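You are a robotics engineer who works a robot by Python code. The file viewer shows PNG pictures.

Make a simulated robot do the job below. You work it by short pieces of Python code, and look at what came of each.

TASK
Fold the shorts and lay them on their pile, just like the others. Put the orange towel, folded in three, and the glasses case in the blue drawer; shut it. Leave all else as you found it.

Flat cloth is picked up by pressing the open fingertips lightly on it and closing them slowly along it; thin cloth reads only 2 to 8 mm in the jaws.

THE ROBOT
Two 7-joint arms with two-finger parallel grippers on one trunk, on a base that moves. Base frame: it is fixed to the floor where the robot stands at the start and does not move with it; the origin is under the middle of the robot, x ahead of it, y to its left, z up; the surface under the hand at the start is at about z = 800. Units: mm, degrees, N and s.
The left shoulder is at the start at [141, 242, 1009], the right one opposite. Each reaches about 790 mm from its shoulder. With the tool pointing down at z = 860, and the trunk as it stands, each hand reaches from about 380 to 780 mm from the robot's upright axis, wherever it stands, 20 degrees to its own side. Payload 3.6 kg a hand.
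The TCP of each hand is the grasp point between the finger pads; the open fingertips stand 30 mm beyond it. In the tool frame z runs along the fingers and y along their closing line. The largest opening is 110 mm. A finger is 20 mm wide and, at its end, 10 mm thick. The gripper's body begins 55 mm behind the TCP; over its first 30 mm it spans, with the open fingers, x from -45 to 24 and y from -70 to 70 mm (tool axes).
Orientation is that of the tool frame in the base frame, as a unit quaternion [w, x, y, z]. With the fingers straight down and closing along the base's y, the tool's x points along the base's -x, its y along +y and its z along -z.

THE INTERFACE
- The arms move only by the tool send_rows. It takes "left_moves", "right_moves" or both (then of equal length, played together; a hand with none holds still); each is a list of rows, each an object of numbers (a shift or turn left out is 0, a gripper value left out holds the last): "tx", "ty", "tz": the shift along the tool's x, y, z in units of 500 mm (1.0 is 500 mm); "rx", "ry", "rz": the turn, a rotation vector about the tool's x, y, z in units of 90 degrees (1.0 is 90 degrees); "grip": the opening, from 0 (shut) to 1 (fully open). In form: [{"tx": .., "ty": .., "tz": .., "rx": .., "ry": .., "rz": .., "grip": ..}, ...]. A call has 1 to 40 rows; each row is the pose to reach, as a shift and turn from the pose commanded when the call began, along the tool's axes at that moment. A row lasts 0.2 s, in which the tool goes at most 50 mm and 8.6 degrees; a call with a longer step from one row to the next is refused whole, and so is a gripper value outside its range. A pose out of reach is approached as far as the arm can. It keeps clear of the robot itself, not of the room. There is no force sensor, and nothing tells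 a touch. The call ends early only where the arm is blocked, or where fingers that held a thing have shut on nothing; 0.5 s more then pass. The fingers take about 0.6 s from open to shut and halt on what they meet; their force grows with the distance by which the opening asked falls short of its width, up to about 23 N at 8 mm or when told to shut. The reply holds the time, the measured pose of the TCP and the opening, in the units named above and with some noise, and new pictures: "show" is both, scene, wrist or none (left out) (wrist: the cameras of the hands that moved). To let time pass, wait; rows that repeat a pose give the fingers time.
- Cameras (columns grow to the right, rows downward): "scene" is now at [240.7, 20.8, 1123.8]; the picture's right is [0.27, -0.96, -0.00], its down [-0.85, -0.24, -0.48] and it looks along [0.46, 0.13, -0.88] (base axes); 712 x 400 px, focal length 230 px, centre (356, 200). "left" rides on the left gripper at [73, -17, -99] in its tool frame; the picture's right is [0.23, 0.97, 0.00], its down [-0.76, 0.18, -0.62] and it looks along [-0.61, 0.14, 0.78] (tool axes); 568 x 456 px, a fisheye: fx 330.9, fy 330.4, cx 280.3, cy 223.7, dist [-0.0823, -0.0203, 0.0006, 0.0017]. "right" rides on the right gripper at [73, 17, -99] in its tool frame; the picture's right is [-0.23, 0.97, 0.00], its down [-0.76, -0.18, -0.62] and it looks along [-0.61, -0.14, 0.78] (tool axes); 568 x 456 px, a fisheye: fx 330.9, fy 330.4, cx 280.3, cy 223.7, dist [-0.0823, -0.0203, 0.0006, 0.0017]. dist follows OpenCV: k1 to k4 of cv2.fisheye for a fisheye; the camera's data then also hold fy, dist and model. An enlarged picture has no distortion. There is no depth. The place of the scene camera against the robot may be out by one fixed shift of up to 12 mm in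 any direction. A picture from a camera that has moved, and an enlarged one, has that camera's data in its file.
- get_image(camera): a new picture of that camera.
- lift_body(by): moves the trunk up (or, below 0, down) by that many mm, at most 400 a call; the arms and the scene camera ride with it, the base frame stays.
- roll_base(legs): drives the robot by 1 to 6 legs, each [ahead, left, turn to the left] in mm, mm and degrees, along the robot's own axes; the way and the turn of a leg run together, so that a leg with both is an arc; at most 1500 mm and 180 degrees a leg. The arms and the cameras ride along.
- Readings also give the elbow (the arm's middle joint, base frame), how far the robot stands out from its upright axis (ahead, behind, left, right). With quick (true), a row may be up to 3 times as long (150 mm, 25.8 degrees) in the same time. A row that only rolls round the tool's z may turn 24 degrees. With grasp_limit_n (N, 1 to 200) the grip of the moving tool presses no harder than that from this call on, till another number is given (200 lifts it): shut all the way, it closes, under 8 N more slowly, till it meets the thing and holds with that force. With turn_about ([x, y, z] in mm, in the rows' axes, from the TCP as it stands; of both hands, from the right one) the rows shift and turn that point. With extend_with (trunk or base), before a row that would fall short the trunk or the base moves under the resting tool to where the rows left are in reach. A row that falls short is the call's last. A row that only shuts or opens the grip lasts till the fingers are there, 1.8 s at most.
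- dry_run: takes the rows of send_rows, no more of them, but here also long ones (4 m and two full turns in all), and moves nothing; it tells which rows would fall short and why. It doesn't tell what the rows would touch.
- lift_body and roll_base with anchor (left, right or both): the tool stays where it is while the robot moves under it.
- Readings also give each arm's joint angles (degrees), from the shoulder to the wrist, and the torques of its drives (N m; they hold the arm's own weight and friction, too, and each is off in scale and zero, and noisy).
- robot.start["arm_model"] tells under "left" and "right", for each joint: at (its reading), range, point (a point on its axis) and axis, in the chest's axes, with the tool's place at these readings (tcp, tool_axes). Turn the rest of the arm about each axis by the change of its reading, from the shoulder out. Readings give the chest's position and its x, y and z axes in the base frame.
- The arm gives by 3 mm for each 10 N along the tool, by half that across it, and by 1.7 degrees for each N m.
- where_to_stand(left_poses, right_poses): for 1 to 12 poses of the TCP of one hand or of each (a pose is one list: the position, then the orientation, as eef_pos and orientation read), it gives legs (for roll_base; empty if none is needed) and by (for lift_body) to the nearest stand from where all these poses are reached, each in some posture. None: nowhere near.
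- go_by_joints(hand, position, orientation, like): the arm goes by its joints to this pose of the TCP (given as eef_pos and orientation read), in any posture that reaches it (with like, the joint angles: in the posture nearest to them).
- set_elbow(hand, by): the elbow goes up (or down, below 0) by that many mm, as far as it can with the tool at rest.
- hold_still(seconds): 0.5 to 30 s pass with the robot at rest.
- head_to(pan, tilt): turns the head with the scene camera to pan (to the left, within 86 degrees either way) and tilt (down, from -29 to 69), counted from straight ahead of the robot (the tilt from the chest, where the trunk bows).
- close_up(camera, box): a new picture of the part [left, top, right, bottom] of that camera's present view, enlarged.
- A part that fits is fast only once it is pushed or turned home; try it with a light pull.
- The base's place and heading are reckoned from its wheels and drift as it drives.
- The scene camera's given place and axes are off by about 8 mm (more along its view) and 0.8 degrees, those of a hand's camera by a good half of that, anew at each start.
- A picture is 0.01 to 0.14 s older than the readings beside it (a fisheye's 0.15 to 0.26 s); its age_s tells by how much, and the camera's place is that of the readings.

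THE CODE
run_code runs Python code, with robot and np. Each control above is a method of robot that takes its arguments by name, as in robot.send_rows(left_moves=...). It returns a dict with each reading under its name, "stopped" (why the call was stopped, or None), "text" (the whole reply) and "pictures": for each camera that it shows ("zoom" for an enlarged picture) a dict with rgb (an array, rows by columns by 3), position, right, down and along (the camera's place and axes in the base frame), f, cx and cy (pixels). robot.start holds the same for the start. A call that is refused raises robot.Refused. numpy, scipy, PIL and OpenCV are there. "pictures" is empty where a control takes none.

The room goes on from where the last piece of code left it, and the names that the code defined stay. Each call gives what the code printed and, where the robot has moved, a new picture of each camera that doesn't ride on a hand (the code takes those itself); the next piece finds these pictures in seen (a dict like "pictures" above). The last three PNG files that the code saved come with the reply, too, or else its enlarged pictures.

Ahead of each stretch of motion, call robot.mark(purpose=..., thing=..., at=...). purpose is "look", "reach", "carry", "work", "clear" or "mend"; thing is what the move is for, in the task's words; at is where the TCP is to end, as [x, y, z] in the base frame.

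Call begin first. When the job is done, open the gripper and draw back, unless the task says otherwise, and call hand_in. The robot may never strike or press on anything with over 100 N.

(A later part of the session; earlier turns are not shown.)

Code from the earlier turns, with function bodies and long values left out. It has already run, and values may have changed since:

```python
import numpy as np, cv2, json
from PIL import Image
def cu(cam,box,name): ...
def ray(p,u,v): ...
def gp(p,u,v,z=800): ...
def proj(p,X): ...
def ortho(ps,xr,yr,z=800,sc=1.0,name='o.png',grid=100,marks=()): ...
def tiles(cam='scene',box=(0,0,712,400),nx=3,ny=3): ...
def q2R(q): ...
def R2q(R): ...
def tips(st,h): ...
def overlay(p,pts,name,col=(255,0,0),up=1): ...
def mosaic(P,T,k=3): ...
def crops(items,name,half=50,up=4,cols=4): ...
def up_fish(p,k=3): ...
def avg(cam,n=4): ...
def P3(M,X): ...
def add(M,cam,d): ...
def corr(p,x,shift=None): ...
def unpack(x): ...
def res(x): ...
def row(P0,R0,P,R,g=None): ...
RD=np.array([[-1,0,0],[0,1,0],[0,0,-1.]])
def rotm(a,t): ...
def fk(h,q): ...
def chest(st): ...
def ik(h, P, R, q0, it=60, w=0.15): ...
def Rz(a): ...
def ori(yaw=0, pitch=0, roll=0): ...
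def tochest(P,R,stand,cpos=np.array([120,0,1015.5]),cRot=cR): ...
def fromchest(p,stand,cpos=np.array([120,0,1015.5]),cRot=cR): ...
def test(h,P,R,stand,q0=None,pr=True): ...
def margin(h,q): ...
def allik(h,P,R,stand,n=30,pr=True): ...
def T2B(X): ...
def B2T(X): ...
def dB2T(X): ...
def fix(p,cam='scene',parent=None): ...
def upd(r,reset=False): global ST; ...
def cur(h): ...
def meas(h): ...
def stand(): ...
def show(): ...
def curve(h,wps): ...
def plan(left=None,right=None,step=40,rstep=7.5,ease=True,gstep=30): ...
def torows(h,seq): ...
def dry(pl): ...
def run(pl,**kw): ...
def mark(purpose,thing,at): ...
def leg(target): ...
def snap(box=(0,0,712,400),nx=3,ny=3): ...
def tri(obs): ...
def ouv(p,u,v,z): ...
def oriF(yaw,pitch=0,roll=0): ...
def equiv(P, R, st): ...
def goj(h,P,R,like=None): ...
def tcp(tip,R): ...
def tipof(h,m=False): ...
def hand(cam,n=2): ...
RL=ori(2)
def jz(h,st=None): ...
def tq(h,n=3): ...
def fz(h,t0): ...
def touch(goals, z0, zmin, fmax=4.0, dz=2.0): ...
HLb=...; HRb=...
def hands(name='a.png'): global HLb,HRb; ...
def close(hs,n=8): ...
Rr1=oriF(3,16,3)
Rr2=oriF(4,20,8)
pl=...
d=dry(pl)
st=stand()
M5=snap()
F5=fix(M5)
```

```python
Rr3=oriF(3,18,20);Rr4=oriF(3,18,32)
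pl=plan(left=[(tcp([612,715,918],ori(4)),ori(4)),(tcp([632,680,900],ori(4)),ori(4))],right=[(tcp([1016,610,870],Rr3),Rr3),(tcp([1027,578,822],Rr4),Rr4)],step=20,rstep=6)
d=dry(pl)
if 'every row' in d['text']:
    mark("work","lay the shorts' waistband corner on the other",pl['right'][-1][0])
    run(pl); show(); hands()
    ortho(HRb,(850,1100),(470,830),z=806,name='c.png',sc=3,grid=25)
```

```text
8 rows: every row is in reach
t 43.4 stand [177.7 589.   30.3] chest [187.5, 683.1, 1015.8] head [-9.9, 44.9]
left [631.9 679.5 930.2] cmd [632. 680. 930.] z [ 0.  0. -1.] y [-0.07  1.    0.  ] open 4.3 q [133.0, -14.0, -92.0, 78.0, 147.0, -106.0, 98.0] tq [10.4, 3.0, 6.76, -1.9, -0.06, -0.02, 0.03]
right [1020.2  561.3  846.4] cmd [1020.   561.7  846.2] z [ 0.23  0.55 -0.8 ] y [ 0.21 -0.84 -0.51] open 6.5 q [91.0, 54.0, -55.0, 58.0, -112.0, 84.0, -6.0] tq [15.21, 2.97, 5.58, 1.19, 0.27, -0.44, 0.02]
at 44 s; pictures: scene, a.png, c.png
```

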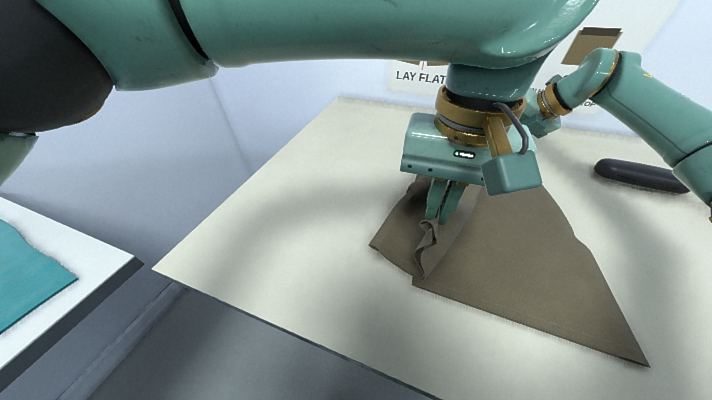

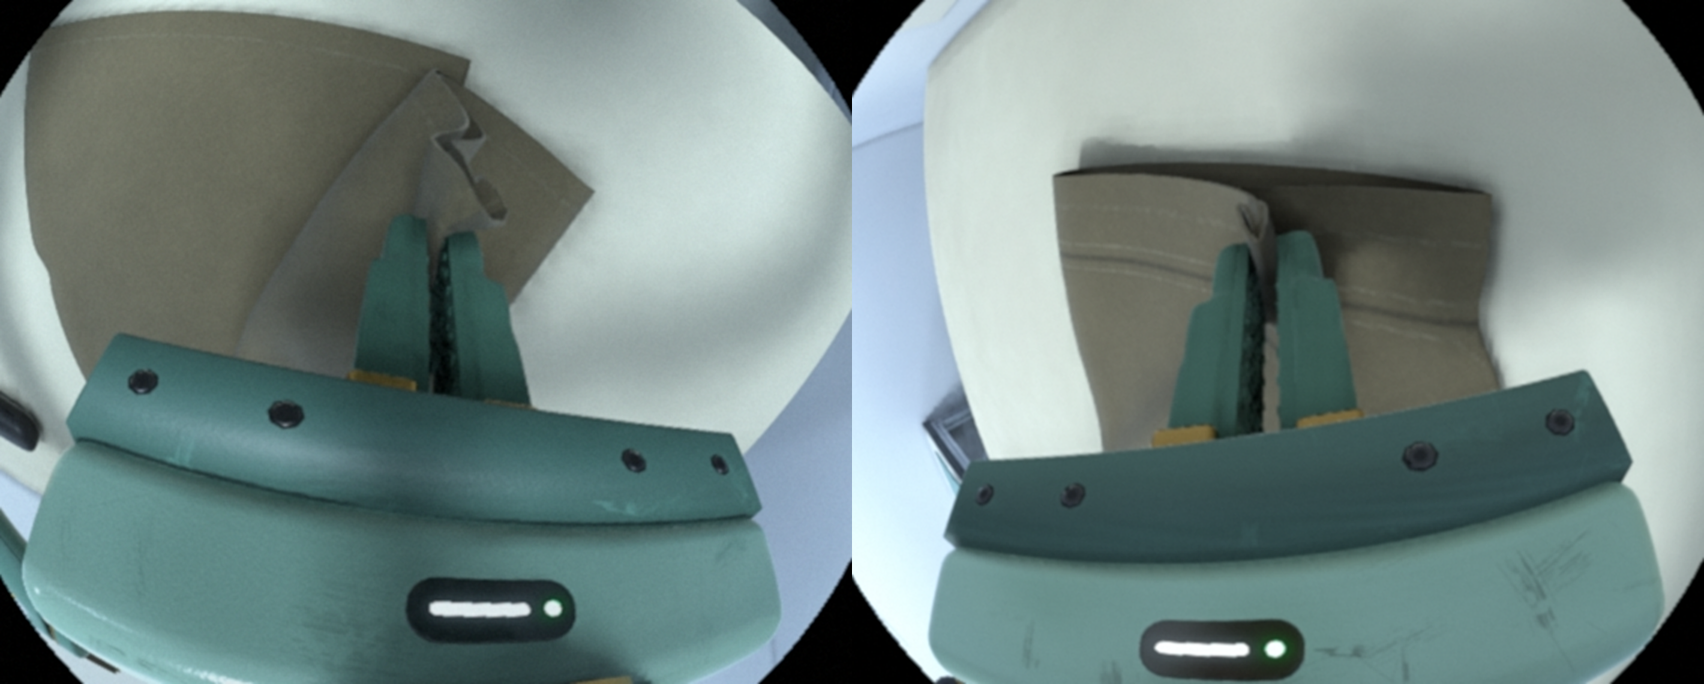

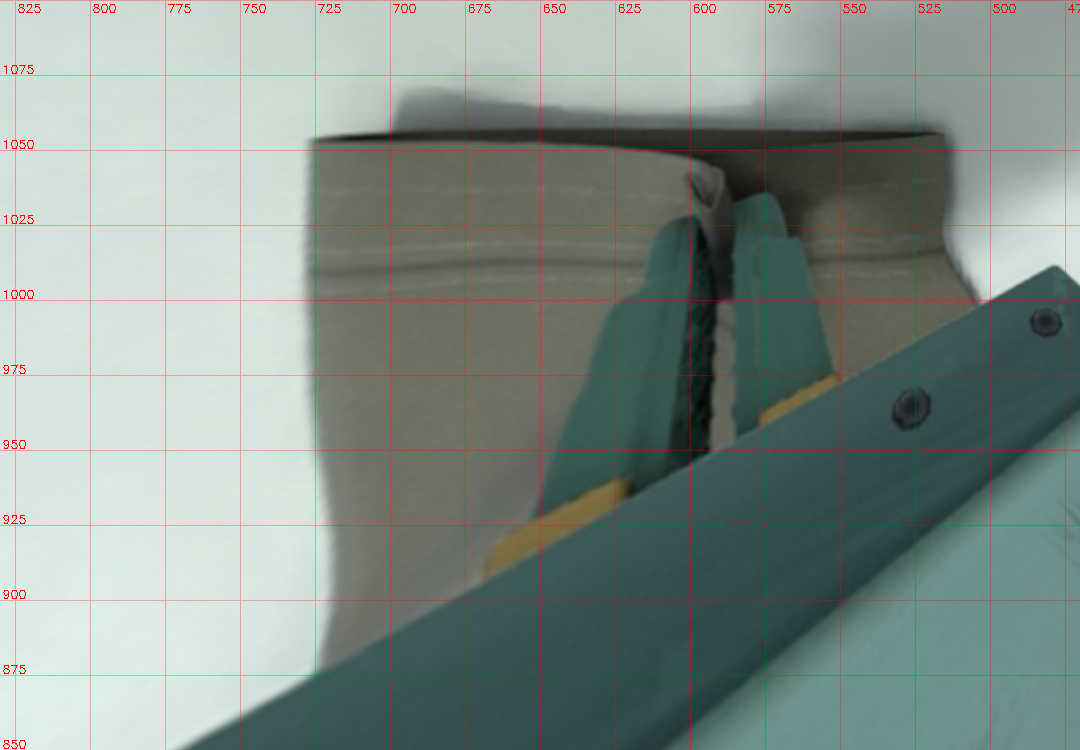

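```python
seq=[(tcp([1030,570,824],Rr4),Rr4,22)]
mark("clear","the shorts' waistband corner",[960,470,940])
run({'right':seq})
pl=plan(right=[(tcp([1028,530,832],Rr4),Rr4,34),(tcp([1000,485,865],Rr4),Rr4,45),(tcp([950,480,920],oriF(10,10,12)),oriF(10,10,12),60)],step=30)
d=dry(pl)
if 'every row' in d['text']:
    run(pl); show(); hands()
    ortho(HRb,(800,1100),(400,830),z=808,name='c.png',sc=2.5,grid=25)
```

```text
8 rows: every row is in reach
t 47.0 stand [177.7 588.9  30.3] chest [187.6, 683.0, 1015.8] head [-9.9, 44.9]
left [631.8 679.4 930.2] cmd [632. 680. 930.] z [ 0.  0. -1.] y [-0.07  1.    0.  ] open 4.3 q [133.0, -14.0, -92.0, 78.0, 147.0, -106.0, 98.0] tq [10.6, 3.13, 6.7, -2.06, 0.0, -0.06, 0.02]
right [945.6 472.6 949.6] cmd [946.1 473.  948.9] z [ 0.13  0.23 -0.96] y [ 0.2  -0.96 -0.21] open 60.5 q [112.0, 66.0, -68.0, 74.0, -132.0, 122.0, -14.0] tq [12.4, -0.79, 6.16, 0.73, -0.03, -0.06, 0.1]
at 47 s; pictures: scene, a.png, c.png
```

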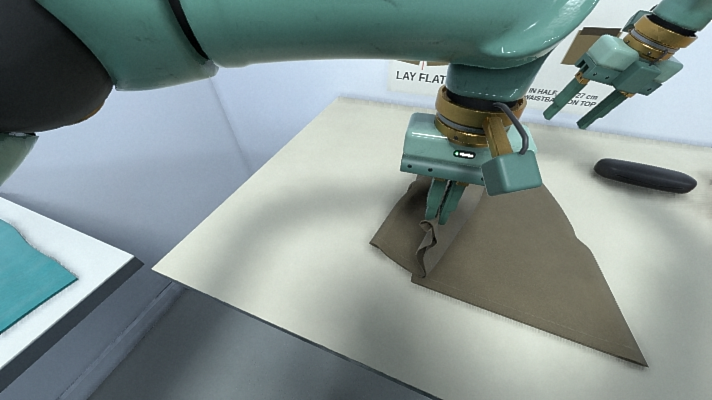

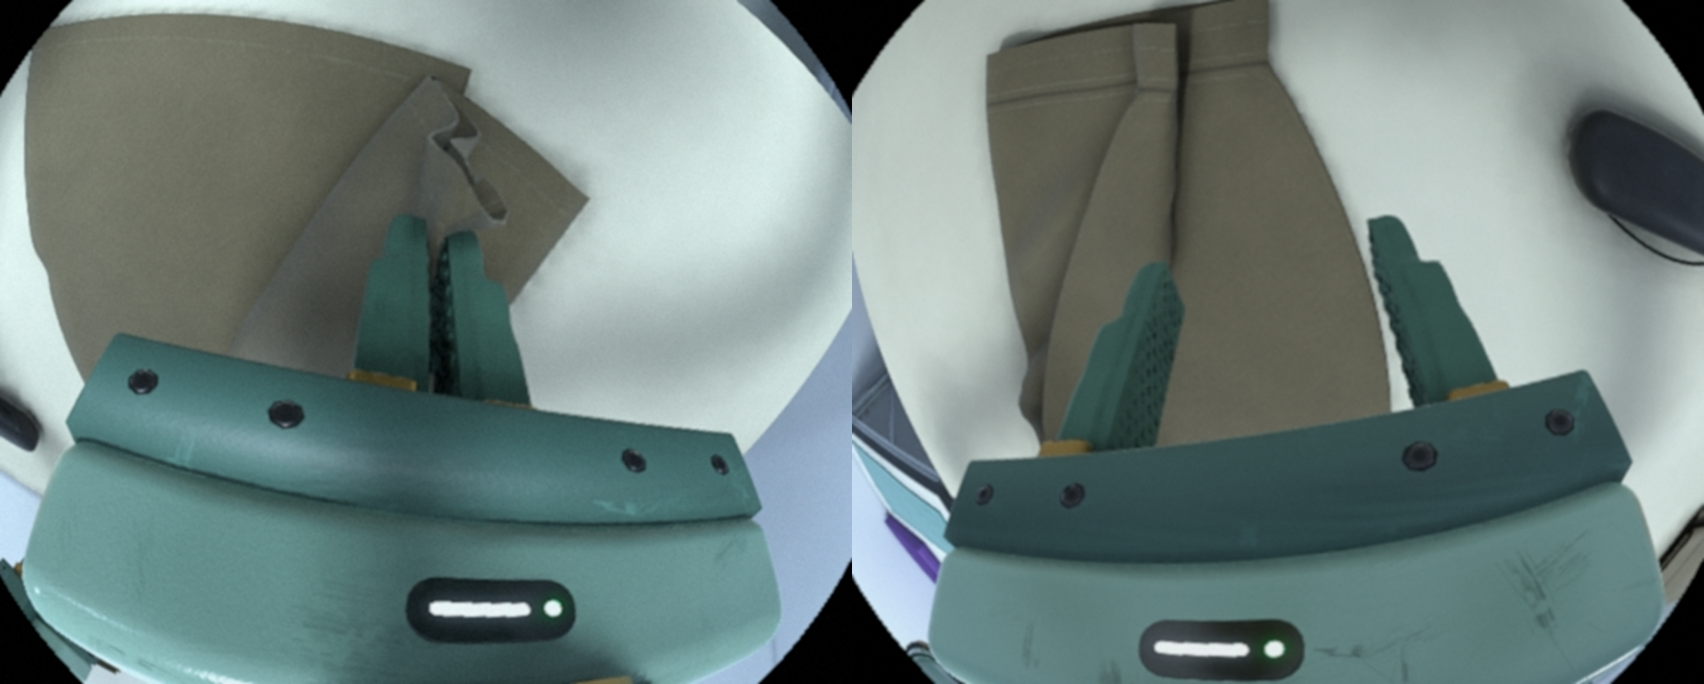

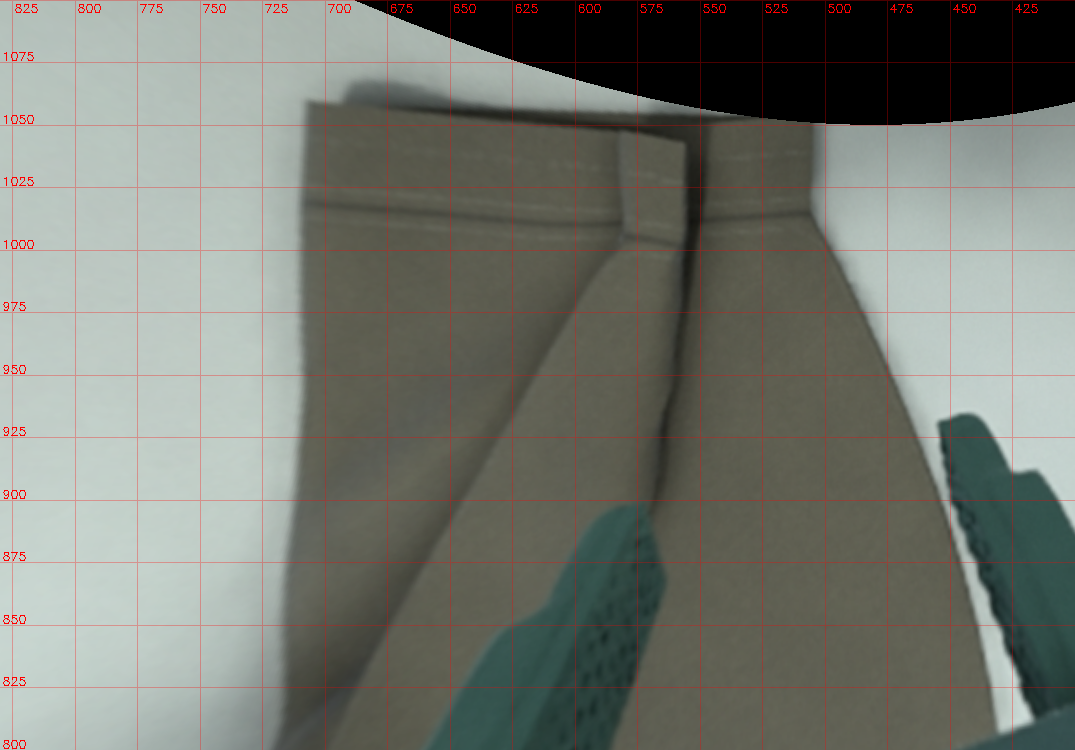

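```python
C_=(170,390,0)
mark("work","fold the shorts leg on leg",cur('left')[0])
r=upd(robot.roll_base(legs=[leg(C_)],anchor='left'),True)
print(r['text'][:300])
upd(robot.head_to(pan=10,tilt=45))
show(); hands()
M5=snap();F5=fix(M5)
ortho(F5,(430,1230),(100,1000),z=803,name='b.png',sc=1.2,grid=50)
```

```text
time: 51.9
left_eef_pos: [528.8, 759.3, 930.5]
left_orientation: [0.0, -0.109, 0.994, 0.0]
left_opening: 4.3
left_joint angles: [140.8, 65.3, -103.8, 122.1, 148.0, -117.7, 99.8]
left_joint torques: [8.54, -2.74, 6.59, -1.45, 0.1, -0.13, 0.06]
left_elbow: [314.9, 951.9, 1083.9]
right_eef_pos: [785.1,
t 53.2 stand [168.8 385.7   0.1] chest [236.2, 421.7, 1015.7] head [10.0, 44.9]
left [632.7 675.1 930.6] cmd [632.9 675.  930.5] z [ 0.  0. -1.] y [-0.07  1.    0.  ] open 4.3 q [141.0, 65.0, -104.0, 122.0, 148.0, -118.0, 100.0] tq [8.17, -3.13, 6.58, -1.64, 0.03, -0.06, 0.03]
right [ 778.6 -101.   949.9] cmd [ 778.6 -101.4  949.7] z [ 0.23  0.13 -0.96] y [-0.3  -0.93 -0.2 ] open 60.5 q [112.0, 66.0, -68.0, 74.0, -132.0, 122.0, -14.0] tq [12.36, -0.8, 5.99, 0.32, 0.08, -0.16, 0.06]
at 53 s; pictures: scene, a.png, b.png
```

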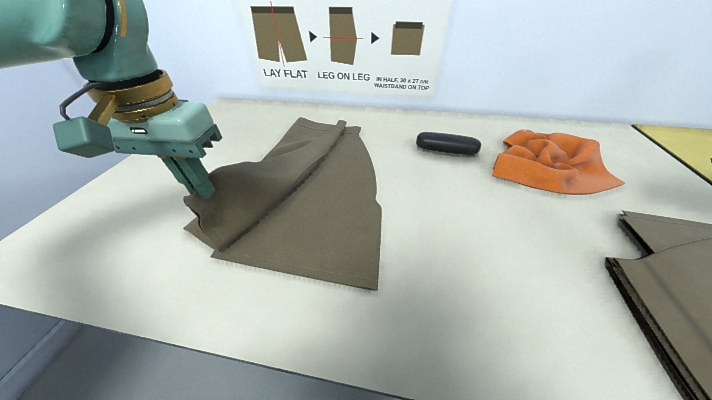

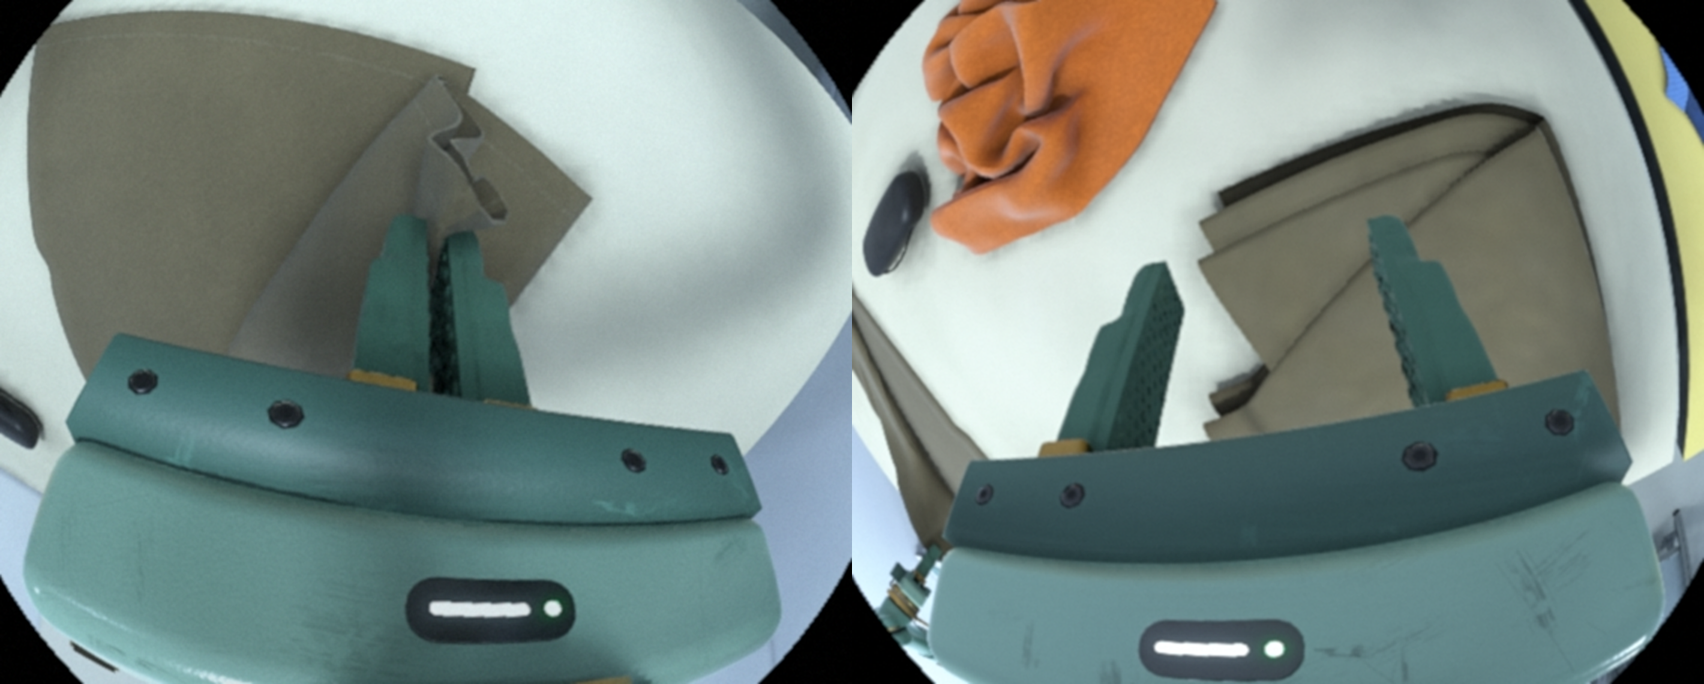

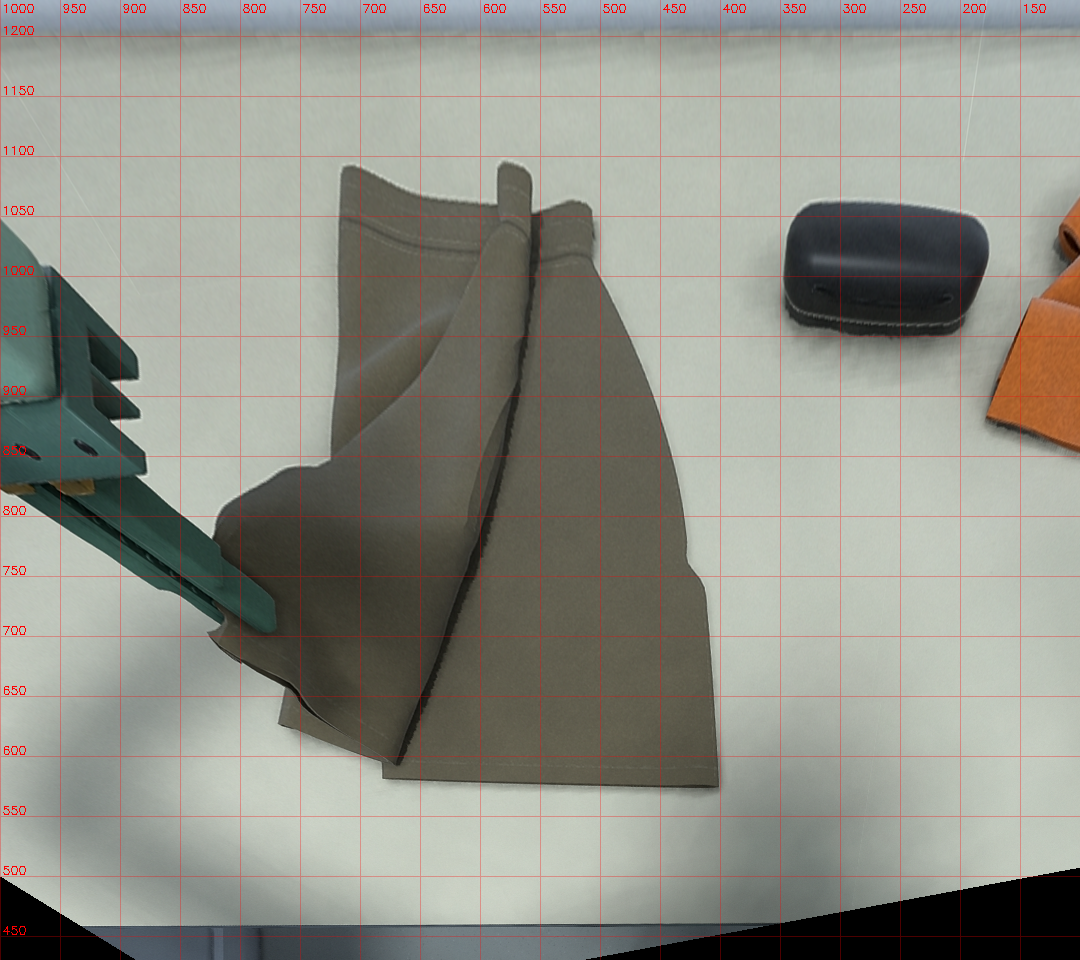

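```python
Ra=ori(2,0,8);Rb=ori(0,0,18);Rc=ori(-1,0,28)
pl=plan(left=[(tcp([622,585,922],Ra),Ra),(tcp([612,505,915],Rb),Rb),(tcp([604,458,858],Rc),Rc)],step=25,rstep=6)
d=dry(pl)
if 'every row' in d['text']:
    mark("work","fold the shorts leg on leg",pl['left'][-1][0])
    run(pl); show(); hands()
    M5=snap();F5=fix(M5)
    ortho(F5,(430,1230),(100,1000),z=805,name='b.png',sc=1.2,grid=50)
    ortho(HLb,(480,730),(330,760),z=804,name='c.png',sc=2.5,grid=25)
```

```text
12 rows: every row is in reach
t 55.9 stand [168.8 385.7   0.1] chest [236.3, 421.7, 1016.6] head [10.0, 44.9]
left [603.3 444.4 883.8] cmd [603.8 443.9 884.5] z [ 0.    0.47 -0.88] y [0.02 0.88 0.47] open 4.3 q [141.0, 4.0, -112.0, 109.0, 154.0, -113.0, 128.0] tq [10.16, 1.96, 6.15, -1.95, 0.03, -0.17, 0.01]
right [ 778.8 -101.1  949.9] cmd [ 778.6 -101.4  949.7] z [ 0.23  0.13 -0.96] y [-0.3  -0.93 -0.2 ] open 60.5 q [112.0, 66.0, -68.0, 74.0, -132.0, 121.0, -14.0] tq [11.4, -0.86, 6.24, 0.03, 0.13, -0.17, 0.04]
at 56 s; pictures: scene, a.png, b.png, c.png
```

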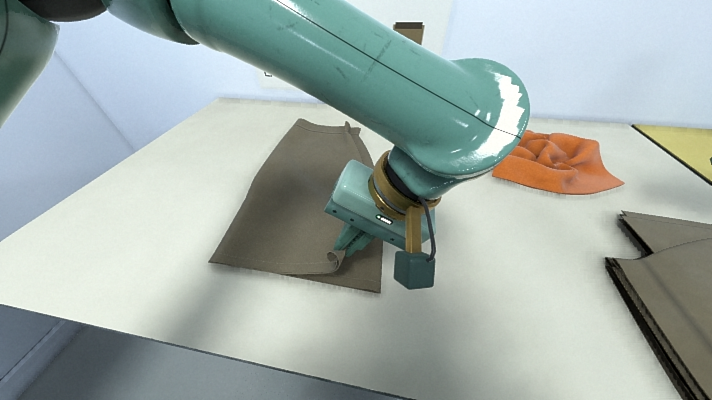

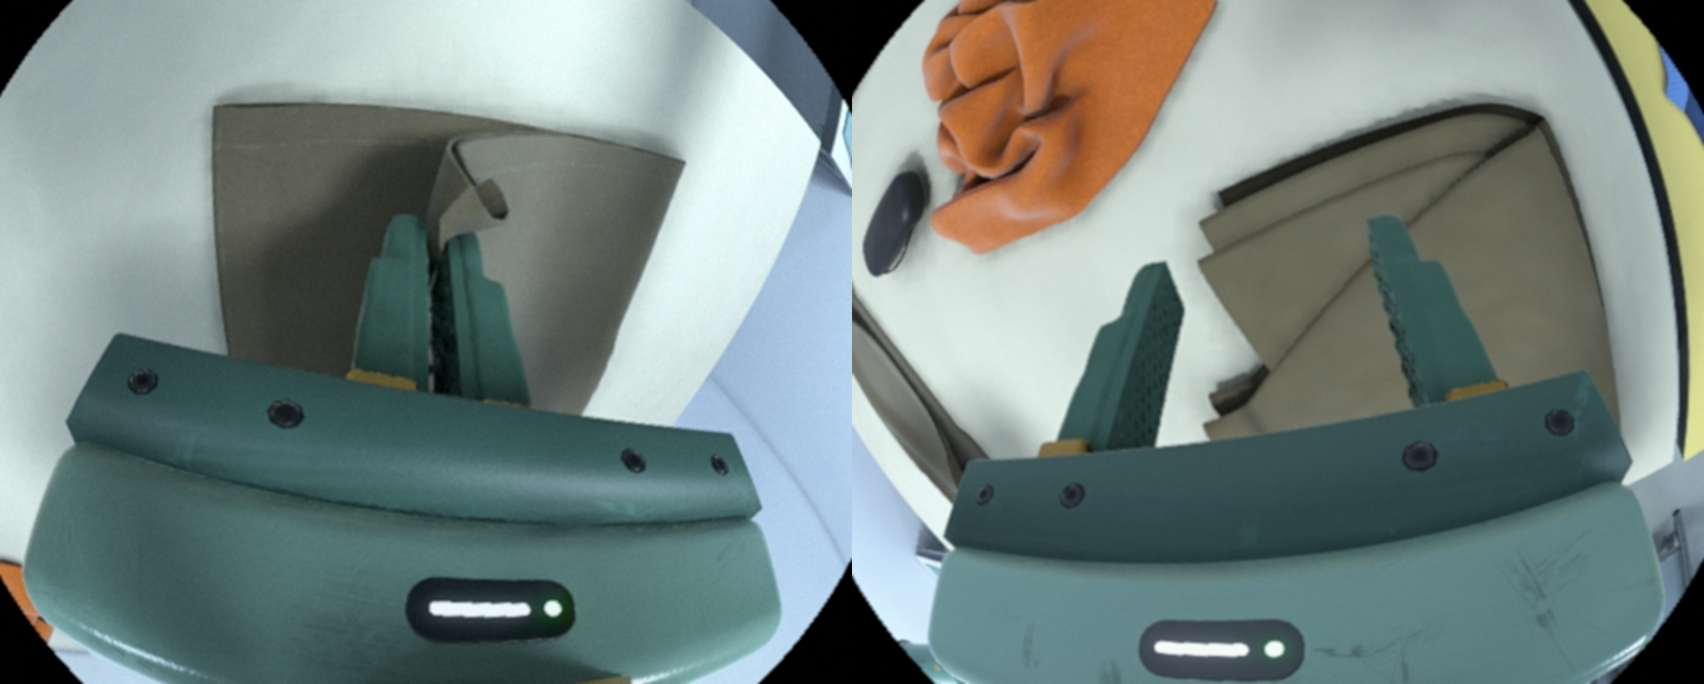

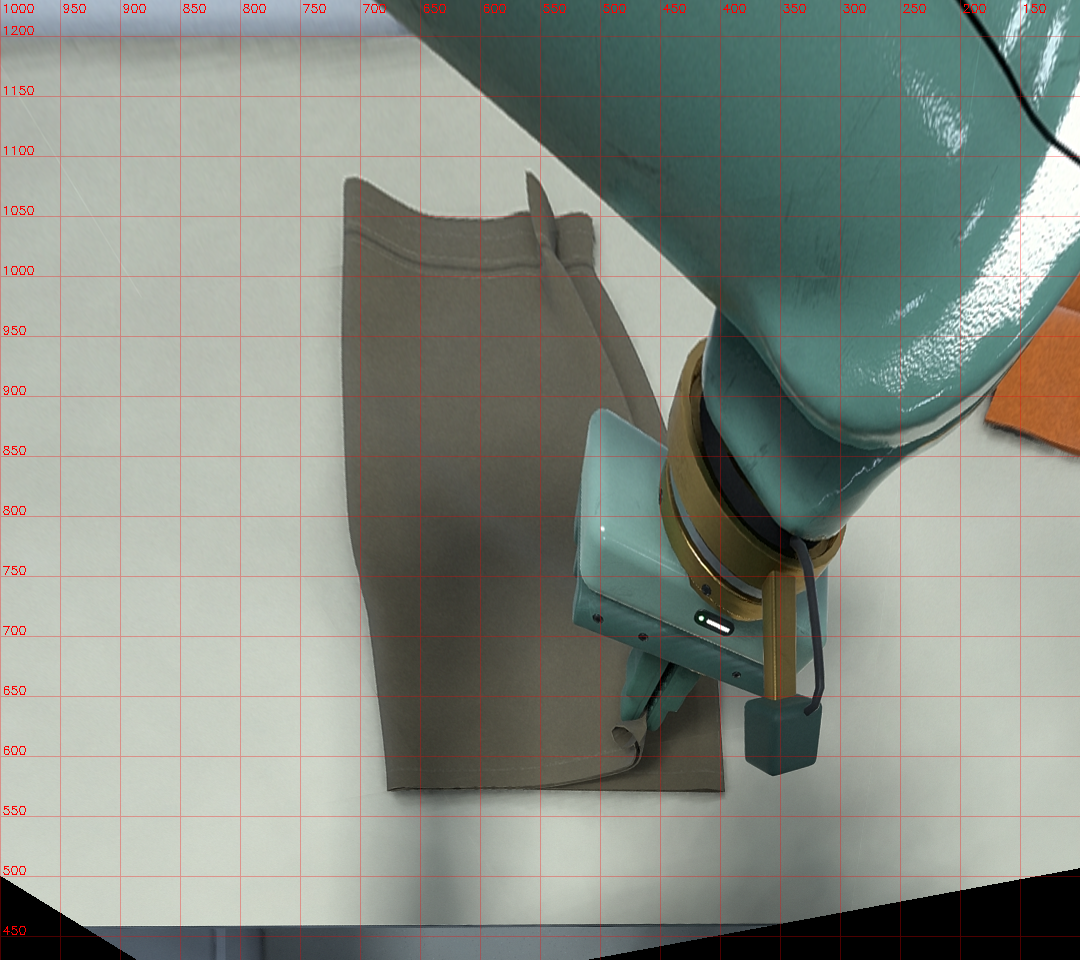

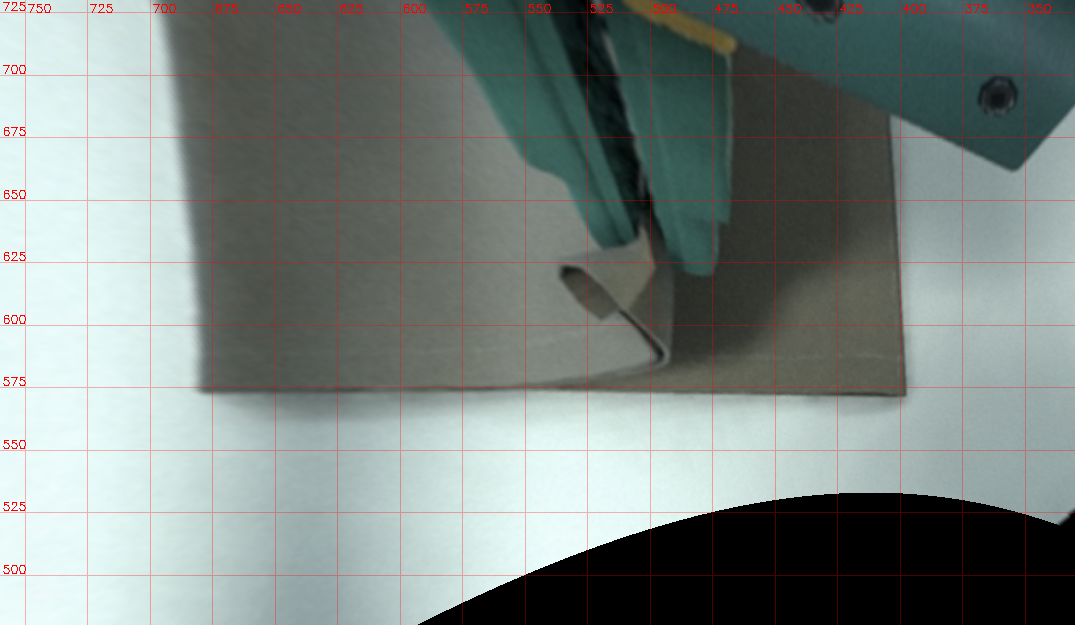

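```python
Rd=ori(-1,0,32)
p1=plan(left=[(tcp([603,442,822],Rd),Rd)],step=20)
p2={'left':p1['left']+[(tcp([603,436,820],Rd),Rd,22),(tcp([603,420,822],Rd),Rd,32),(tcp([603,398,826],Rd),Rd,36),(tcp([605,382,842],ori(2,0,27)),ori(2,0,27),40),(tcp([610,380,870],ori(6,0,21)),ori(6,0,21),45),(tcp([616,395,895],ori(10,0,15)),ori(10,0,15),50)]}
d=dry(p2)
if 'every row' in d['text']:
    mark("work","lay the shorts' hem corner on the other",tcp([603,436,820],Rd))
    n=len(p1['left'])+1
    run({'left':p2['left'][:n]})
    mark("clear","the shorts' hem corner",p2['left'][-1][0])
    run({'left':p2['left'][n:]}); show(); hands()
    M5=snap();F5=fix(M5)
    ortho(F5,(430,1230),(100,1000),z=805,name='b.png',sc=1.2,grid=50)
```

```text
10 rows: every row is in reach
t 59.4 stand [168.8 385.7   0.1] chest [236.8, 421.3, 1015.0] head [10.0, 44.9]
left [616.6 387.4 923.9] cmd [617.3 387.4 924. ] z [-0.04  0.25 -0.97] y [-0.16  0.95  0.25] open 50.4 q [142.0, 4.0, -105.0, 99.0, 157.0, -108.0, 130.0] tq [10.25, 1.94, 5.7, -2.77, 0.11, -0.25, 0.02]
right [ 778.5 -101.4  949.7] cmd [ 778.6 -101.4  949.7] z [ 0.23  0.13 -0.96] y [-0.3  -0.93 -0.2 ] open 60.5 q [112.0, 66.0, -68.0, 74.0, -132.0, 122.0, -14.0] tq [12.29, -0.45, 6.42, 0.32, -0.01, -0.11, 0.02]
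at 59 s; pictures: scene, a.png, b.png
```

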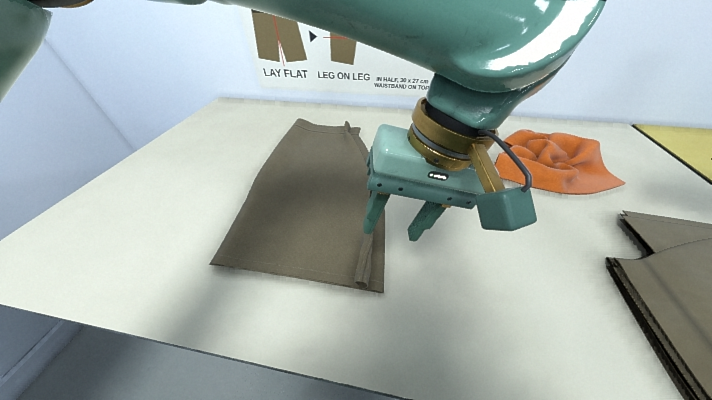

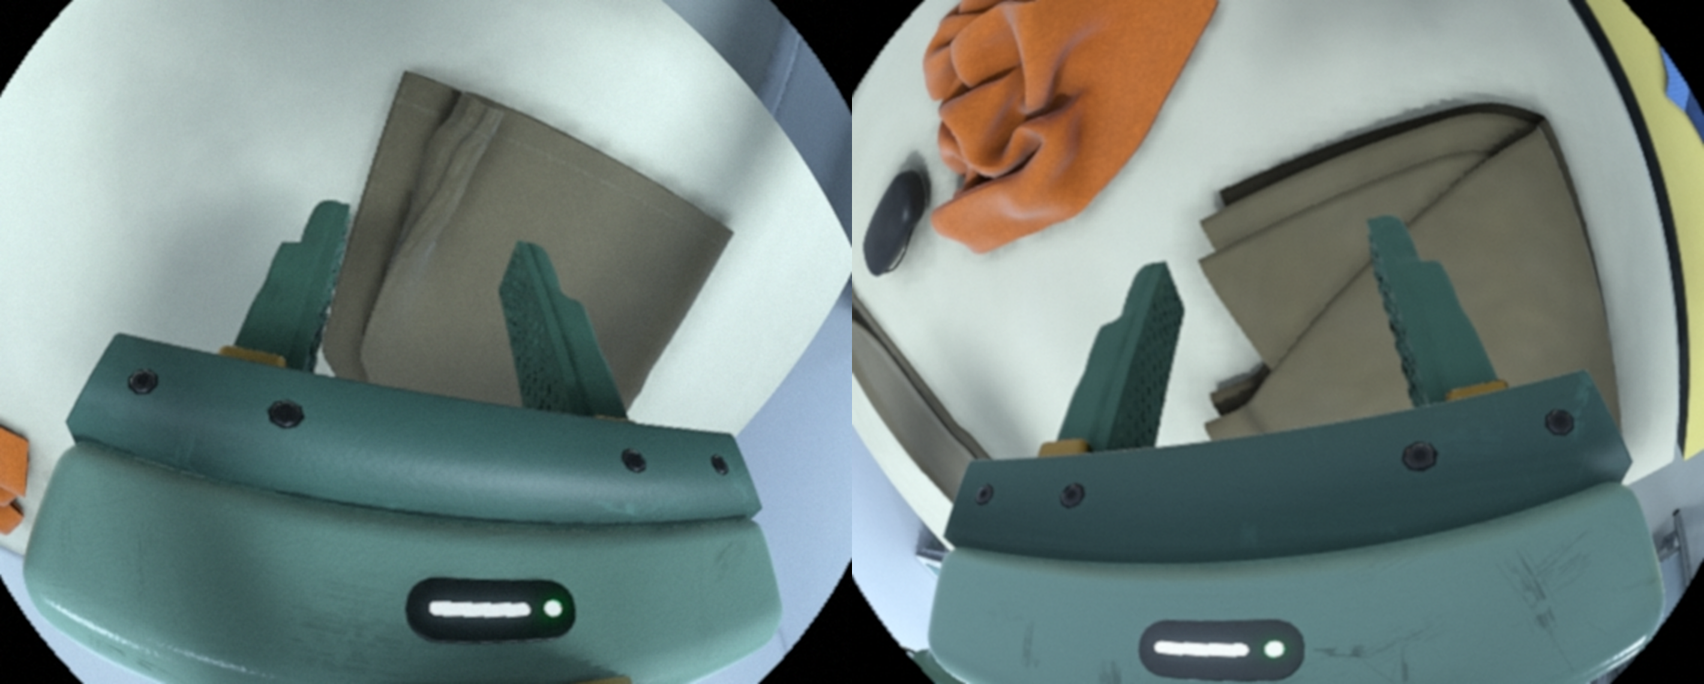

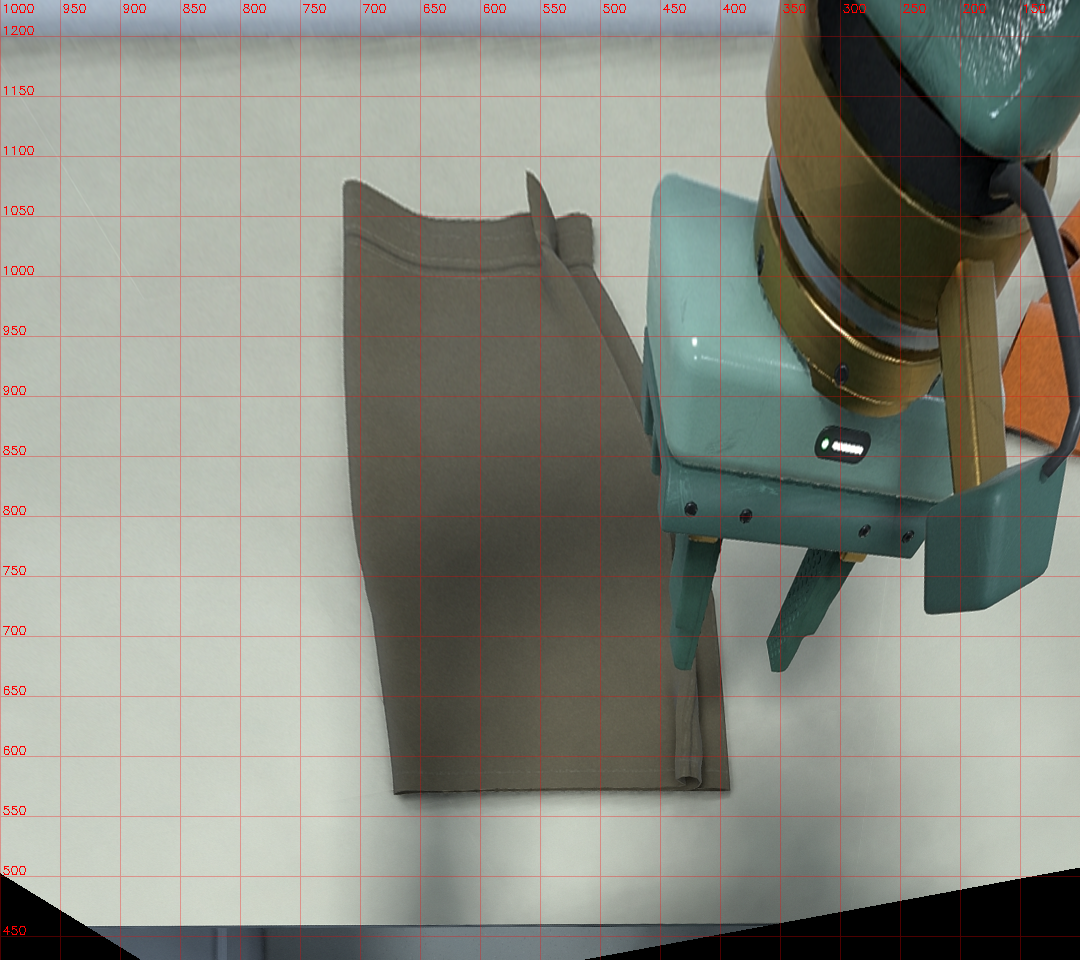

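```python
def o2(yaw,lean=0,az=0): return rotm(Rz(az)@np.array([0,-1.,0]),np.radians(lean))@Rz(yaw)@RD
Rs=o2(90,10,90)
p1=plan(left=[(tcp([612,470,868],o2(60,12,90)),o2(60,12,90),45),(tcp([610,478,830],Rs),Rs,45),(tcp([610,465,808.5],Rs),Rs,45)],step=30)
sw=[(tcp([610,v,z],Rs),Rs,45) for v,z in((450,807.5),(436,807.5),(422,807.5),(408,807.5),(394,807.5),(380,808),(372,822),(378,845))]
pl={'left':p1['left']+sw}
d=dry(pl)
if 'every row' in d['text']:
    mark("mend","brush the shorts' rolled hem corner flat",sw[-1][0])
    run(pl); show(); hands()
    M5=snap();F5=fix(M5)
    ortho(F5,(430,1230),(100,1000),z=805,name='b.png',sc=1.2,grid=50)
```

```text
21 rows: left hand would fall short: row 20, 21 (row 20: joint 5, 7 at its end (1 is at the shoulder); short by 18.0 mm and 1.0 degrees; another posture of the arm reaches the last pose; with extend_with the robot looks for a place from which the rows are in reach)
at 59 s; pictures: scene
```

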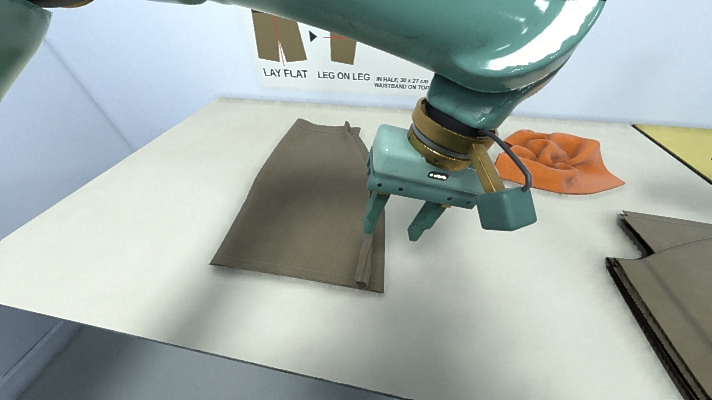

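```python
Rs=o2(-90,10,90);Rm=o2(-60,12,90)
p1=plan(left=[(tcp([612,470,868],Rm),Rm,45),(tcp([610,478,830],Rs),Rs,45),(tcp([610,465,808.5],Rs),Rs,45)],step=30,rstep=8)
sw=[(tcp([610,v,z],Rs),Rs,45) for v,z in((450,807.5),(436,807.5),(422,807.5),(408,807.5),(394,807.5),(380,808),(372,822),(378,845))]
pl={'left':p1['left']+sw}
d=dry(pl)
if 'every row' in d['text']:
    mark("mend","brush the shorts' rolled hem corner flat",sw[-1][0])
    run(pl); show(); hands()
    M5=snap();F5=fix(M5)
    ortho(F5,(430,1230),(100,1000),z=805,name='b.png',sc=1.2,grid=50)
```

```text
23 rows: every row is in reach
t 64.4 stand [168.8 385.7   0.1] chest [237.1, 421.5, 1014.6] head [10.0, 44.9]
left [609.7 373.5 874.5] cmd [610.  372.8 874.5] z [ 0.    0.17 -0.99] y [ 1. -0.  0.] open 44.3 q [114.0, 6.0, -84.0, 105.0, 146.0, -133.0, 58.0] tq [11.05, -0.29, 7.02, -0.71, 0.11, -0.06, 0.02]
right [ 778.8 -101.2  949.7] cmd [ 778.6 -101.4  949.7] z [ 0.23  0.13 -0.96] y [-0.3  -0.93 -0.2 ] open 60.5 q [112.0, 66.0, -68.0, 74.0, -132.0, 122.0, -14.0] tq [12.49, -0.22, 6.19, 0.45, 0.09, -0.14, 0.03]
at 64 s; pictures: scene, a.png, b.png
```

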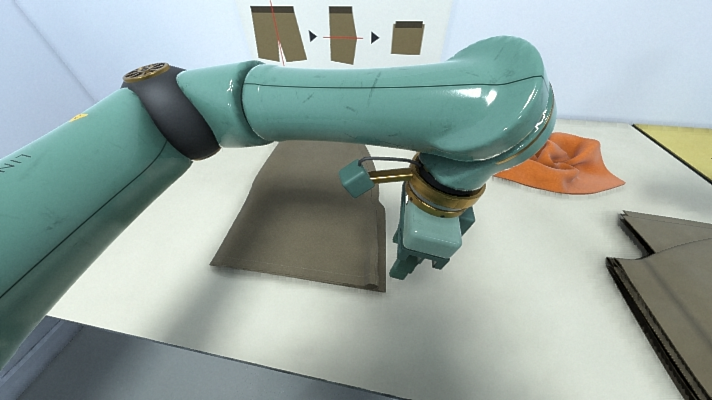

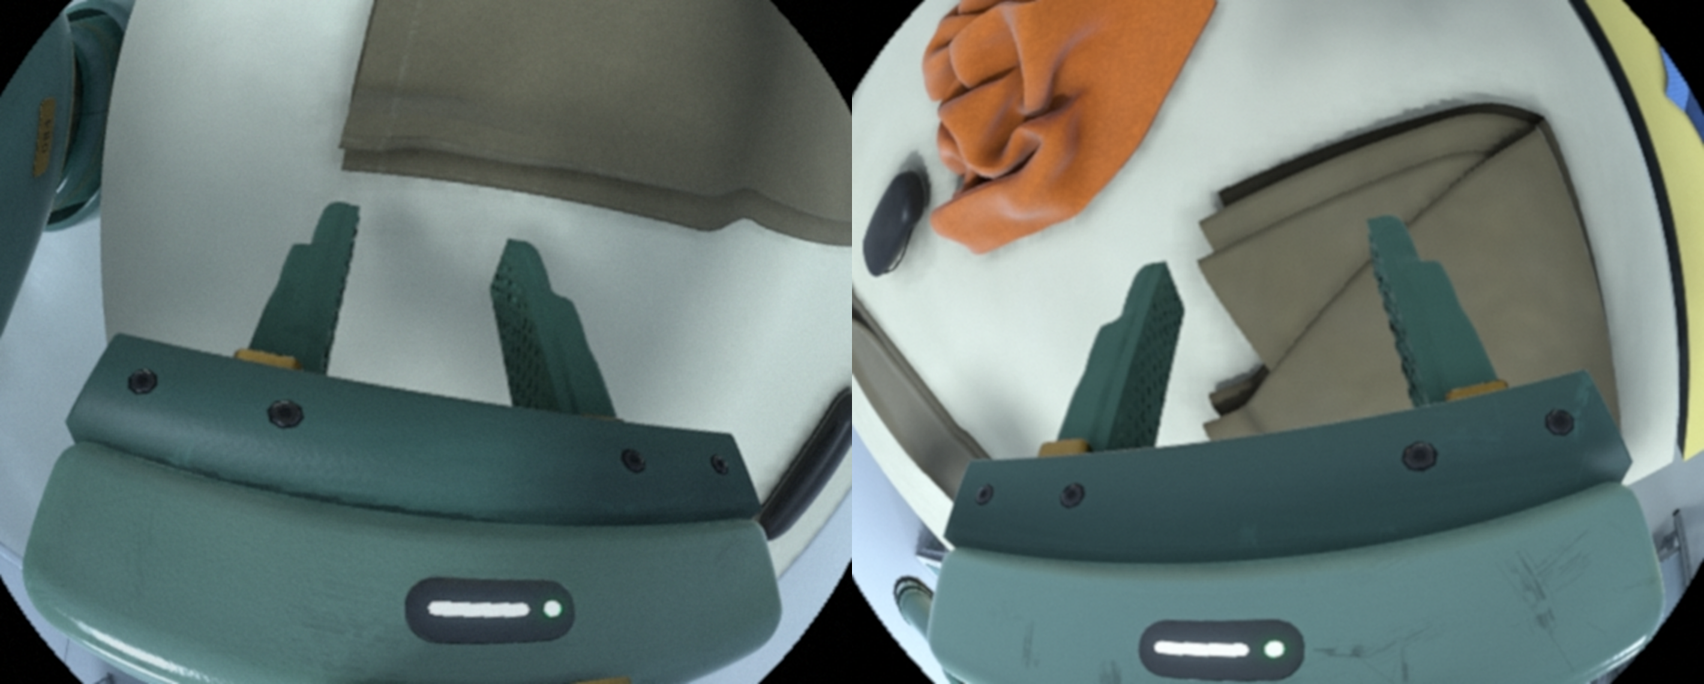

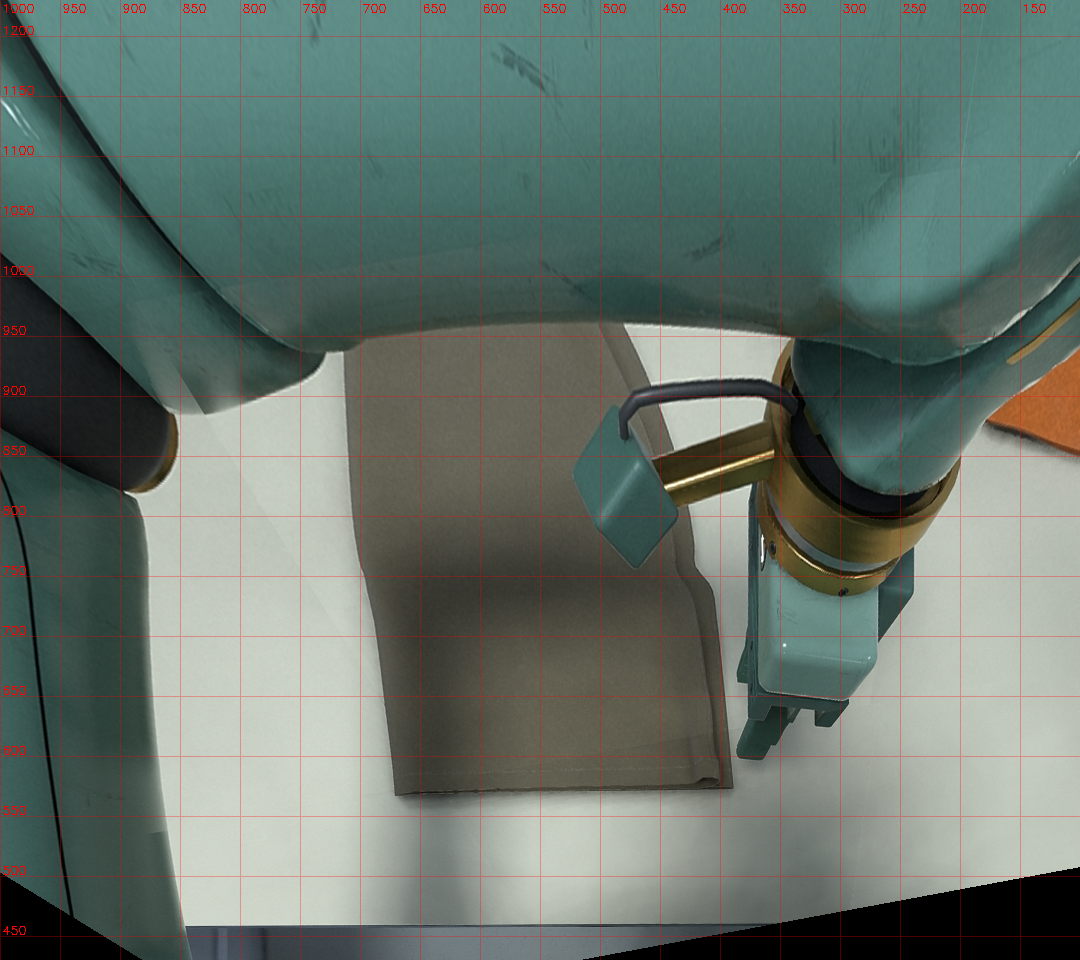

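```python
def segd(a,b,c,d):
    t=np.linspace(0,1,8)[:,None]; A=a+(b-a)*t;B=c+(d-c)*t
    return np.linalg.norm(A[:,None]-B[None],axis=2).min()
def links(h,q):
    p,R,pts,axs=fk(h,q)
    return [(pts[1],pts[3],60),(pts[3],pts[5],50),(pts[5],p-70*R[:,2],50),(p+R@[73,0,-99],p+R@[80,0,-110],28)]
def clear2(qL,qR):
    return min(segd(a,b,c,d)-r1-r2 for a,b,r1 in links('left',qL) for c,d,r2 in links('right',qR))
qL0=[114,6,-84,105,146,-133,110];qR0=[112,66,-68,74,-132,122,-14]
def evalst(st,poses,pr=False):
    qL,qR=qL0,qR0;worst=1e9
    for v,z,lL,lR in poses:
        RL_=o2(0,lL,90);RR_=o2(180,lR,90)
        qL,e1,r1,p1=ik('left',*tochest(tcp([525,v,z],RL_),RL_,st),qL,it=30)
        qR,e2,r2,p2=ik('right',*tochest(tcp([715,v,z],RR_),RR_,st),qR,it=30)
        sc=min(margin('left',qL)-e1-3*r1,margin('right',qR)-e2-3*r2,clear2(qL,qR)/2)
        worst=min(worst,sc)
        if pr: print((v,z),qL.round(0),round(e1),qR.round(0),round(e2),'clr',round(clear2(qL,qR)),'wrL',fromchest(p1[5],st).round(0))
    return worst
import itertools,time
t0=time.time();out=[]
for hd in(0,10,20,30):
  for v0 in(-350,-280,-210,-140,-70):
    st=(140,v0,hd)
    a=max((evalst(st,[(45,1065,lL,lR)]),lL,lR) for lL,lR in((0,20),(-20,20),(-20,0),(0,40),(-35,-10)))
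    b=max((evalst(st,[(-205,838,lL,lR)]),lL,lR) for lL,lR in((25,40),(15,35)))
    c=evalst(st,[(-80,945,0,20)])
    print(st,np.round(a),round(c),np.round(b))
print(time.time()-t0)
```

```text
(140, -350, 0) [-318.    0.   20.] -265 [15. 25. 40.]
(140, -280, 0) [-228.    0.   40.] 2 [20. 15. 35.]
(140, -210, 0) [-132.    0.   40.] 6 [18. 15. 35.]
(140, -140, 0) [-94. -20.  20.] 9 [13. 15. 35.]
(140, -70, 0) [-45. -20.  20.] 10 [ 0. 15. 35.]
(140, -350, 10) [-142.    0.   40.] 6 [22. 15. 35.]
(140, -280, 10) [-99.   0.  40.] 8 [21. 15. 35.]
(140, -210, 10) [-97. -20.  20.] 9 [13. 15. 35.]
(140, -140, 10) [-57. -20.  20.] 11 [ 0. 15. 35.]
(140, -70, 10) [-18. -20.  20.] 11 [-131.   15.   35.]
(140, -350, 20) [-75.   0.  40.] 9 [23. 15. 35.]
(140, -280, 20) [-81.   0.  40.] 10 [14. 15. 35.]
(140, -210, 20) [-69. -20.  20.] 11 [ 1. 15. 35.]
(140, -140, 20) [-15. -35. -10.] 12 [-118.   15.   35.]
(140, -70, 20) [  7. -35. -10.] 10 [-247.   15.   35.]
(140, -350, 30) [-62.   0.  40.] 11 [14. 15. 35.]
(140, -280, 30) [-66.   0.  40.] 12 [ 2. 15. 35.]
(140, -210, 30) [-38. -35. -10.] 12 [-107.   15.   35.]
(140, -140, 30) [  1. -35. -10.] 10 [-229.   15.   35.]
(140, -70, 30) [  8. -35. -10.] -23 [-344.   15.   35.]
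3.675083875656128
at 64 s; pictures: none, as the robot has not moved
```

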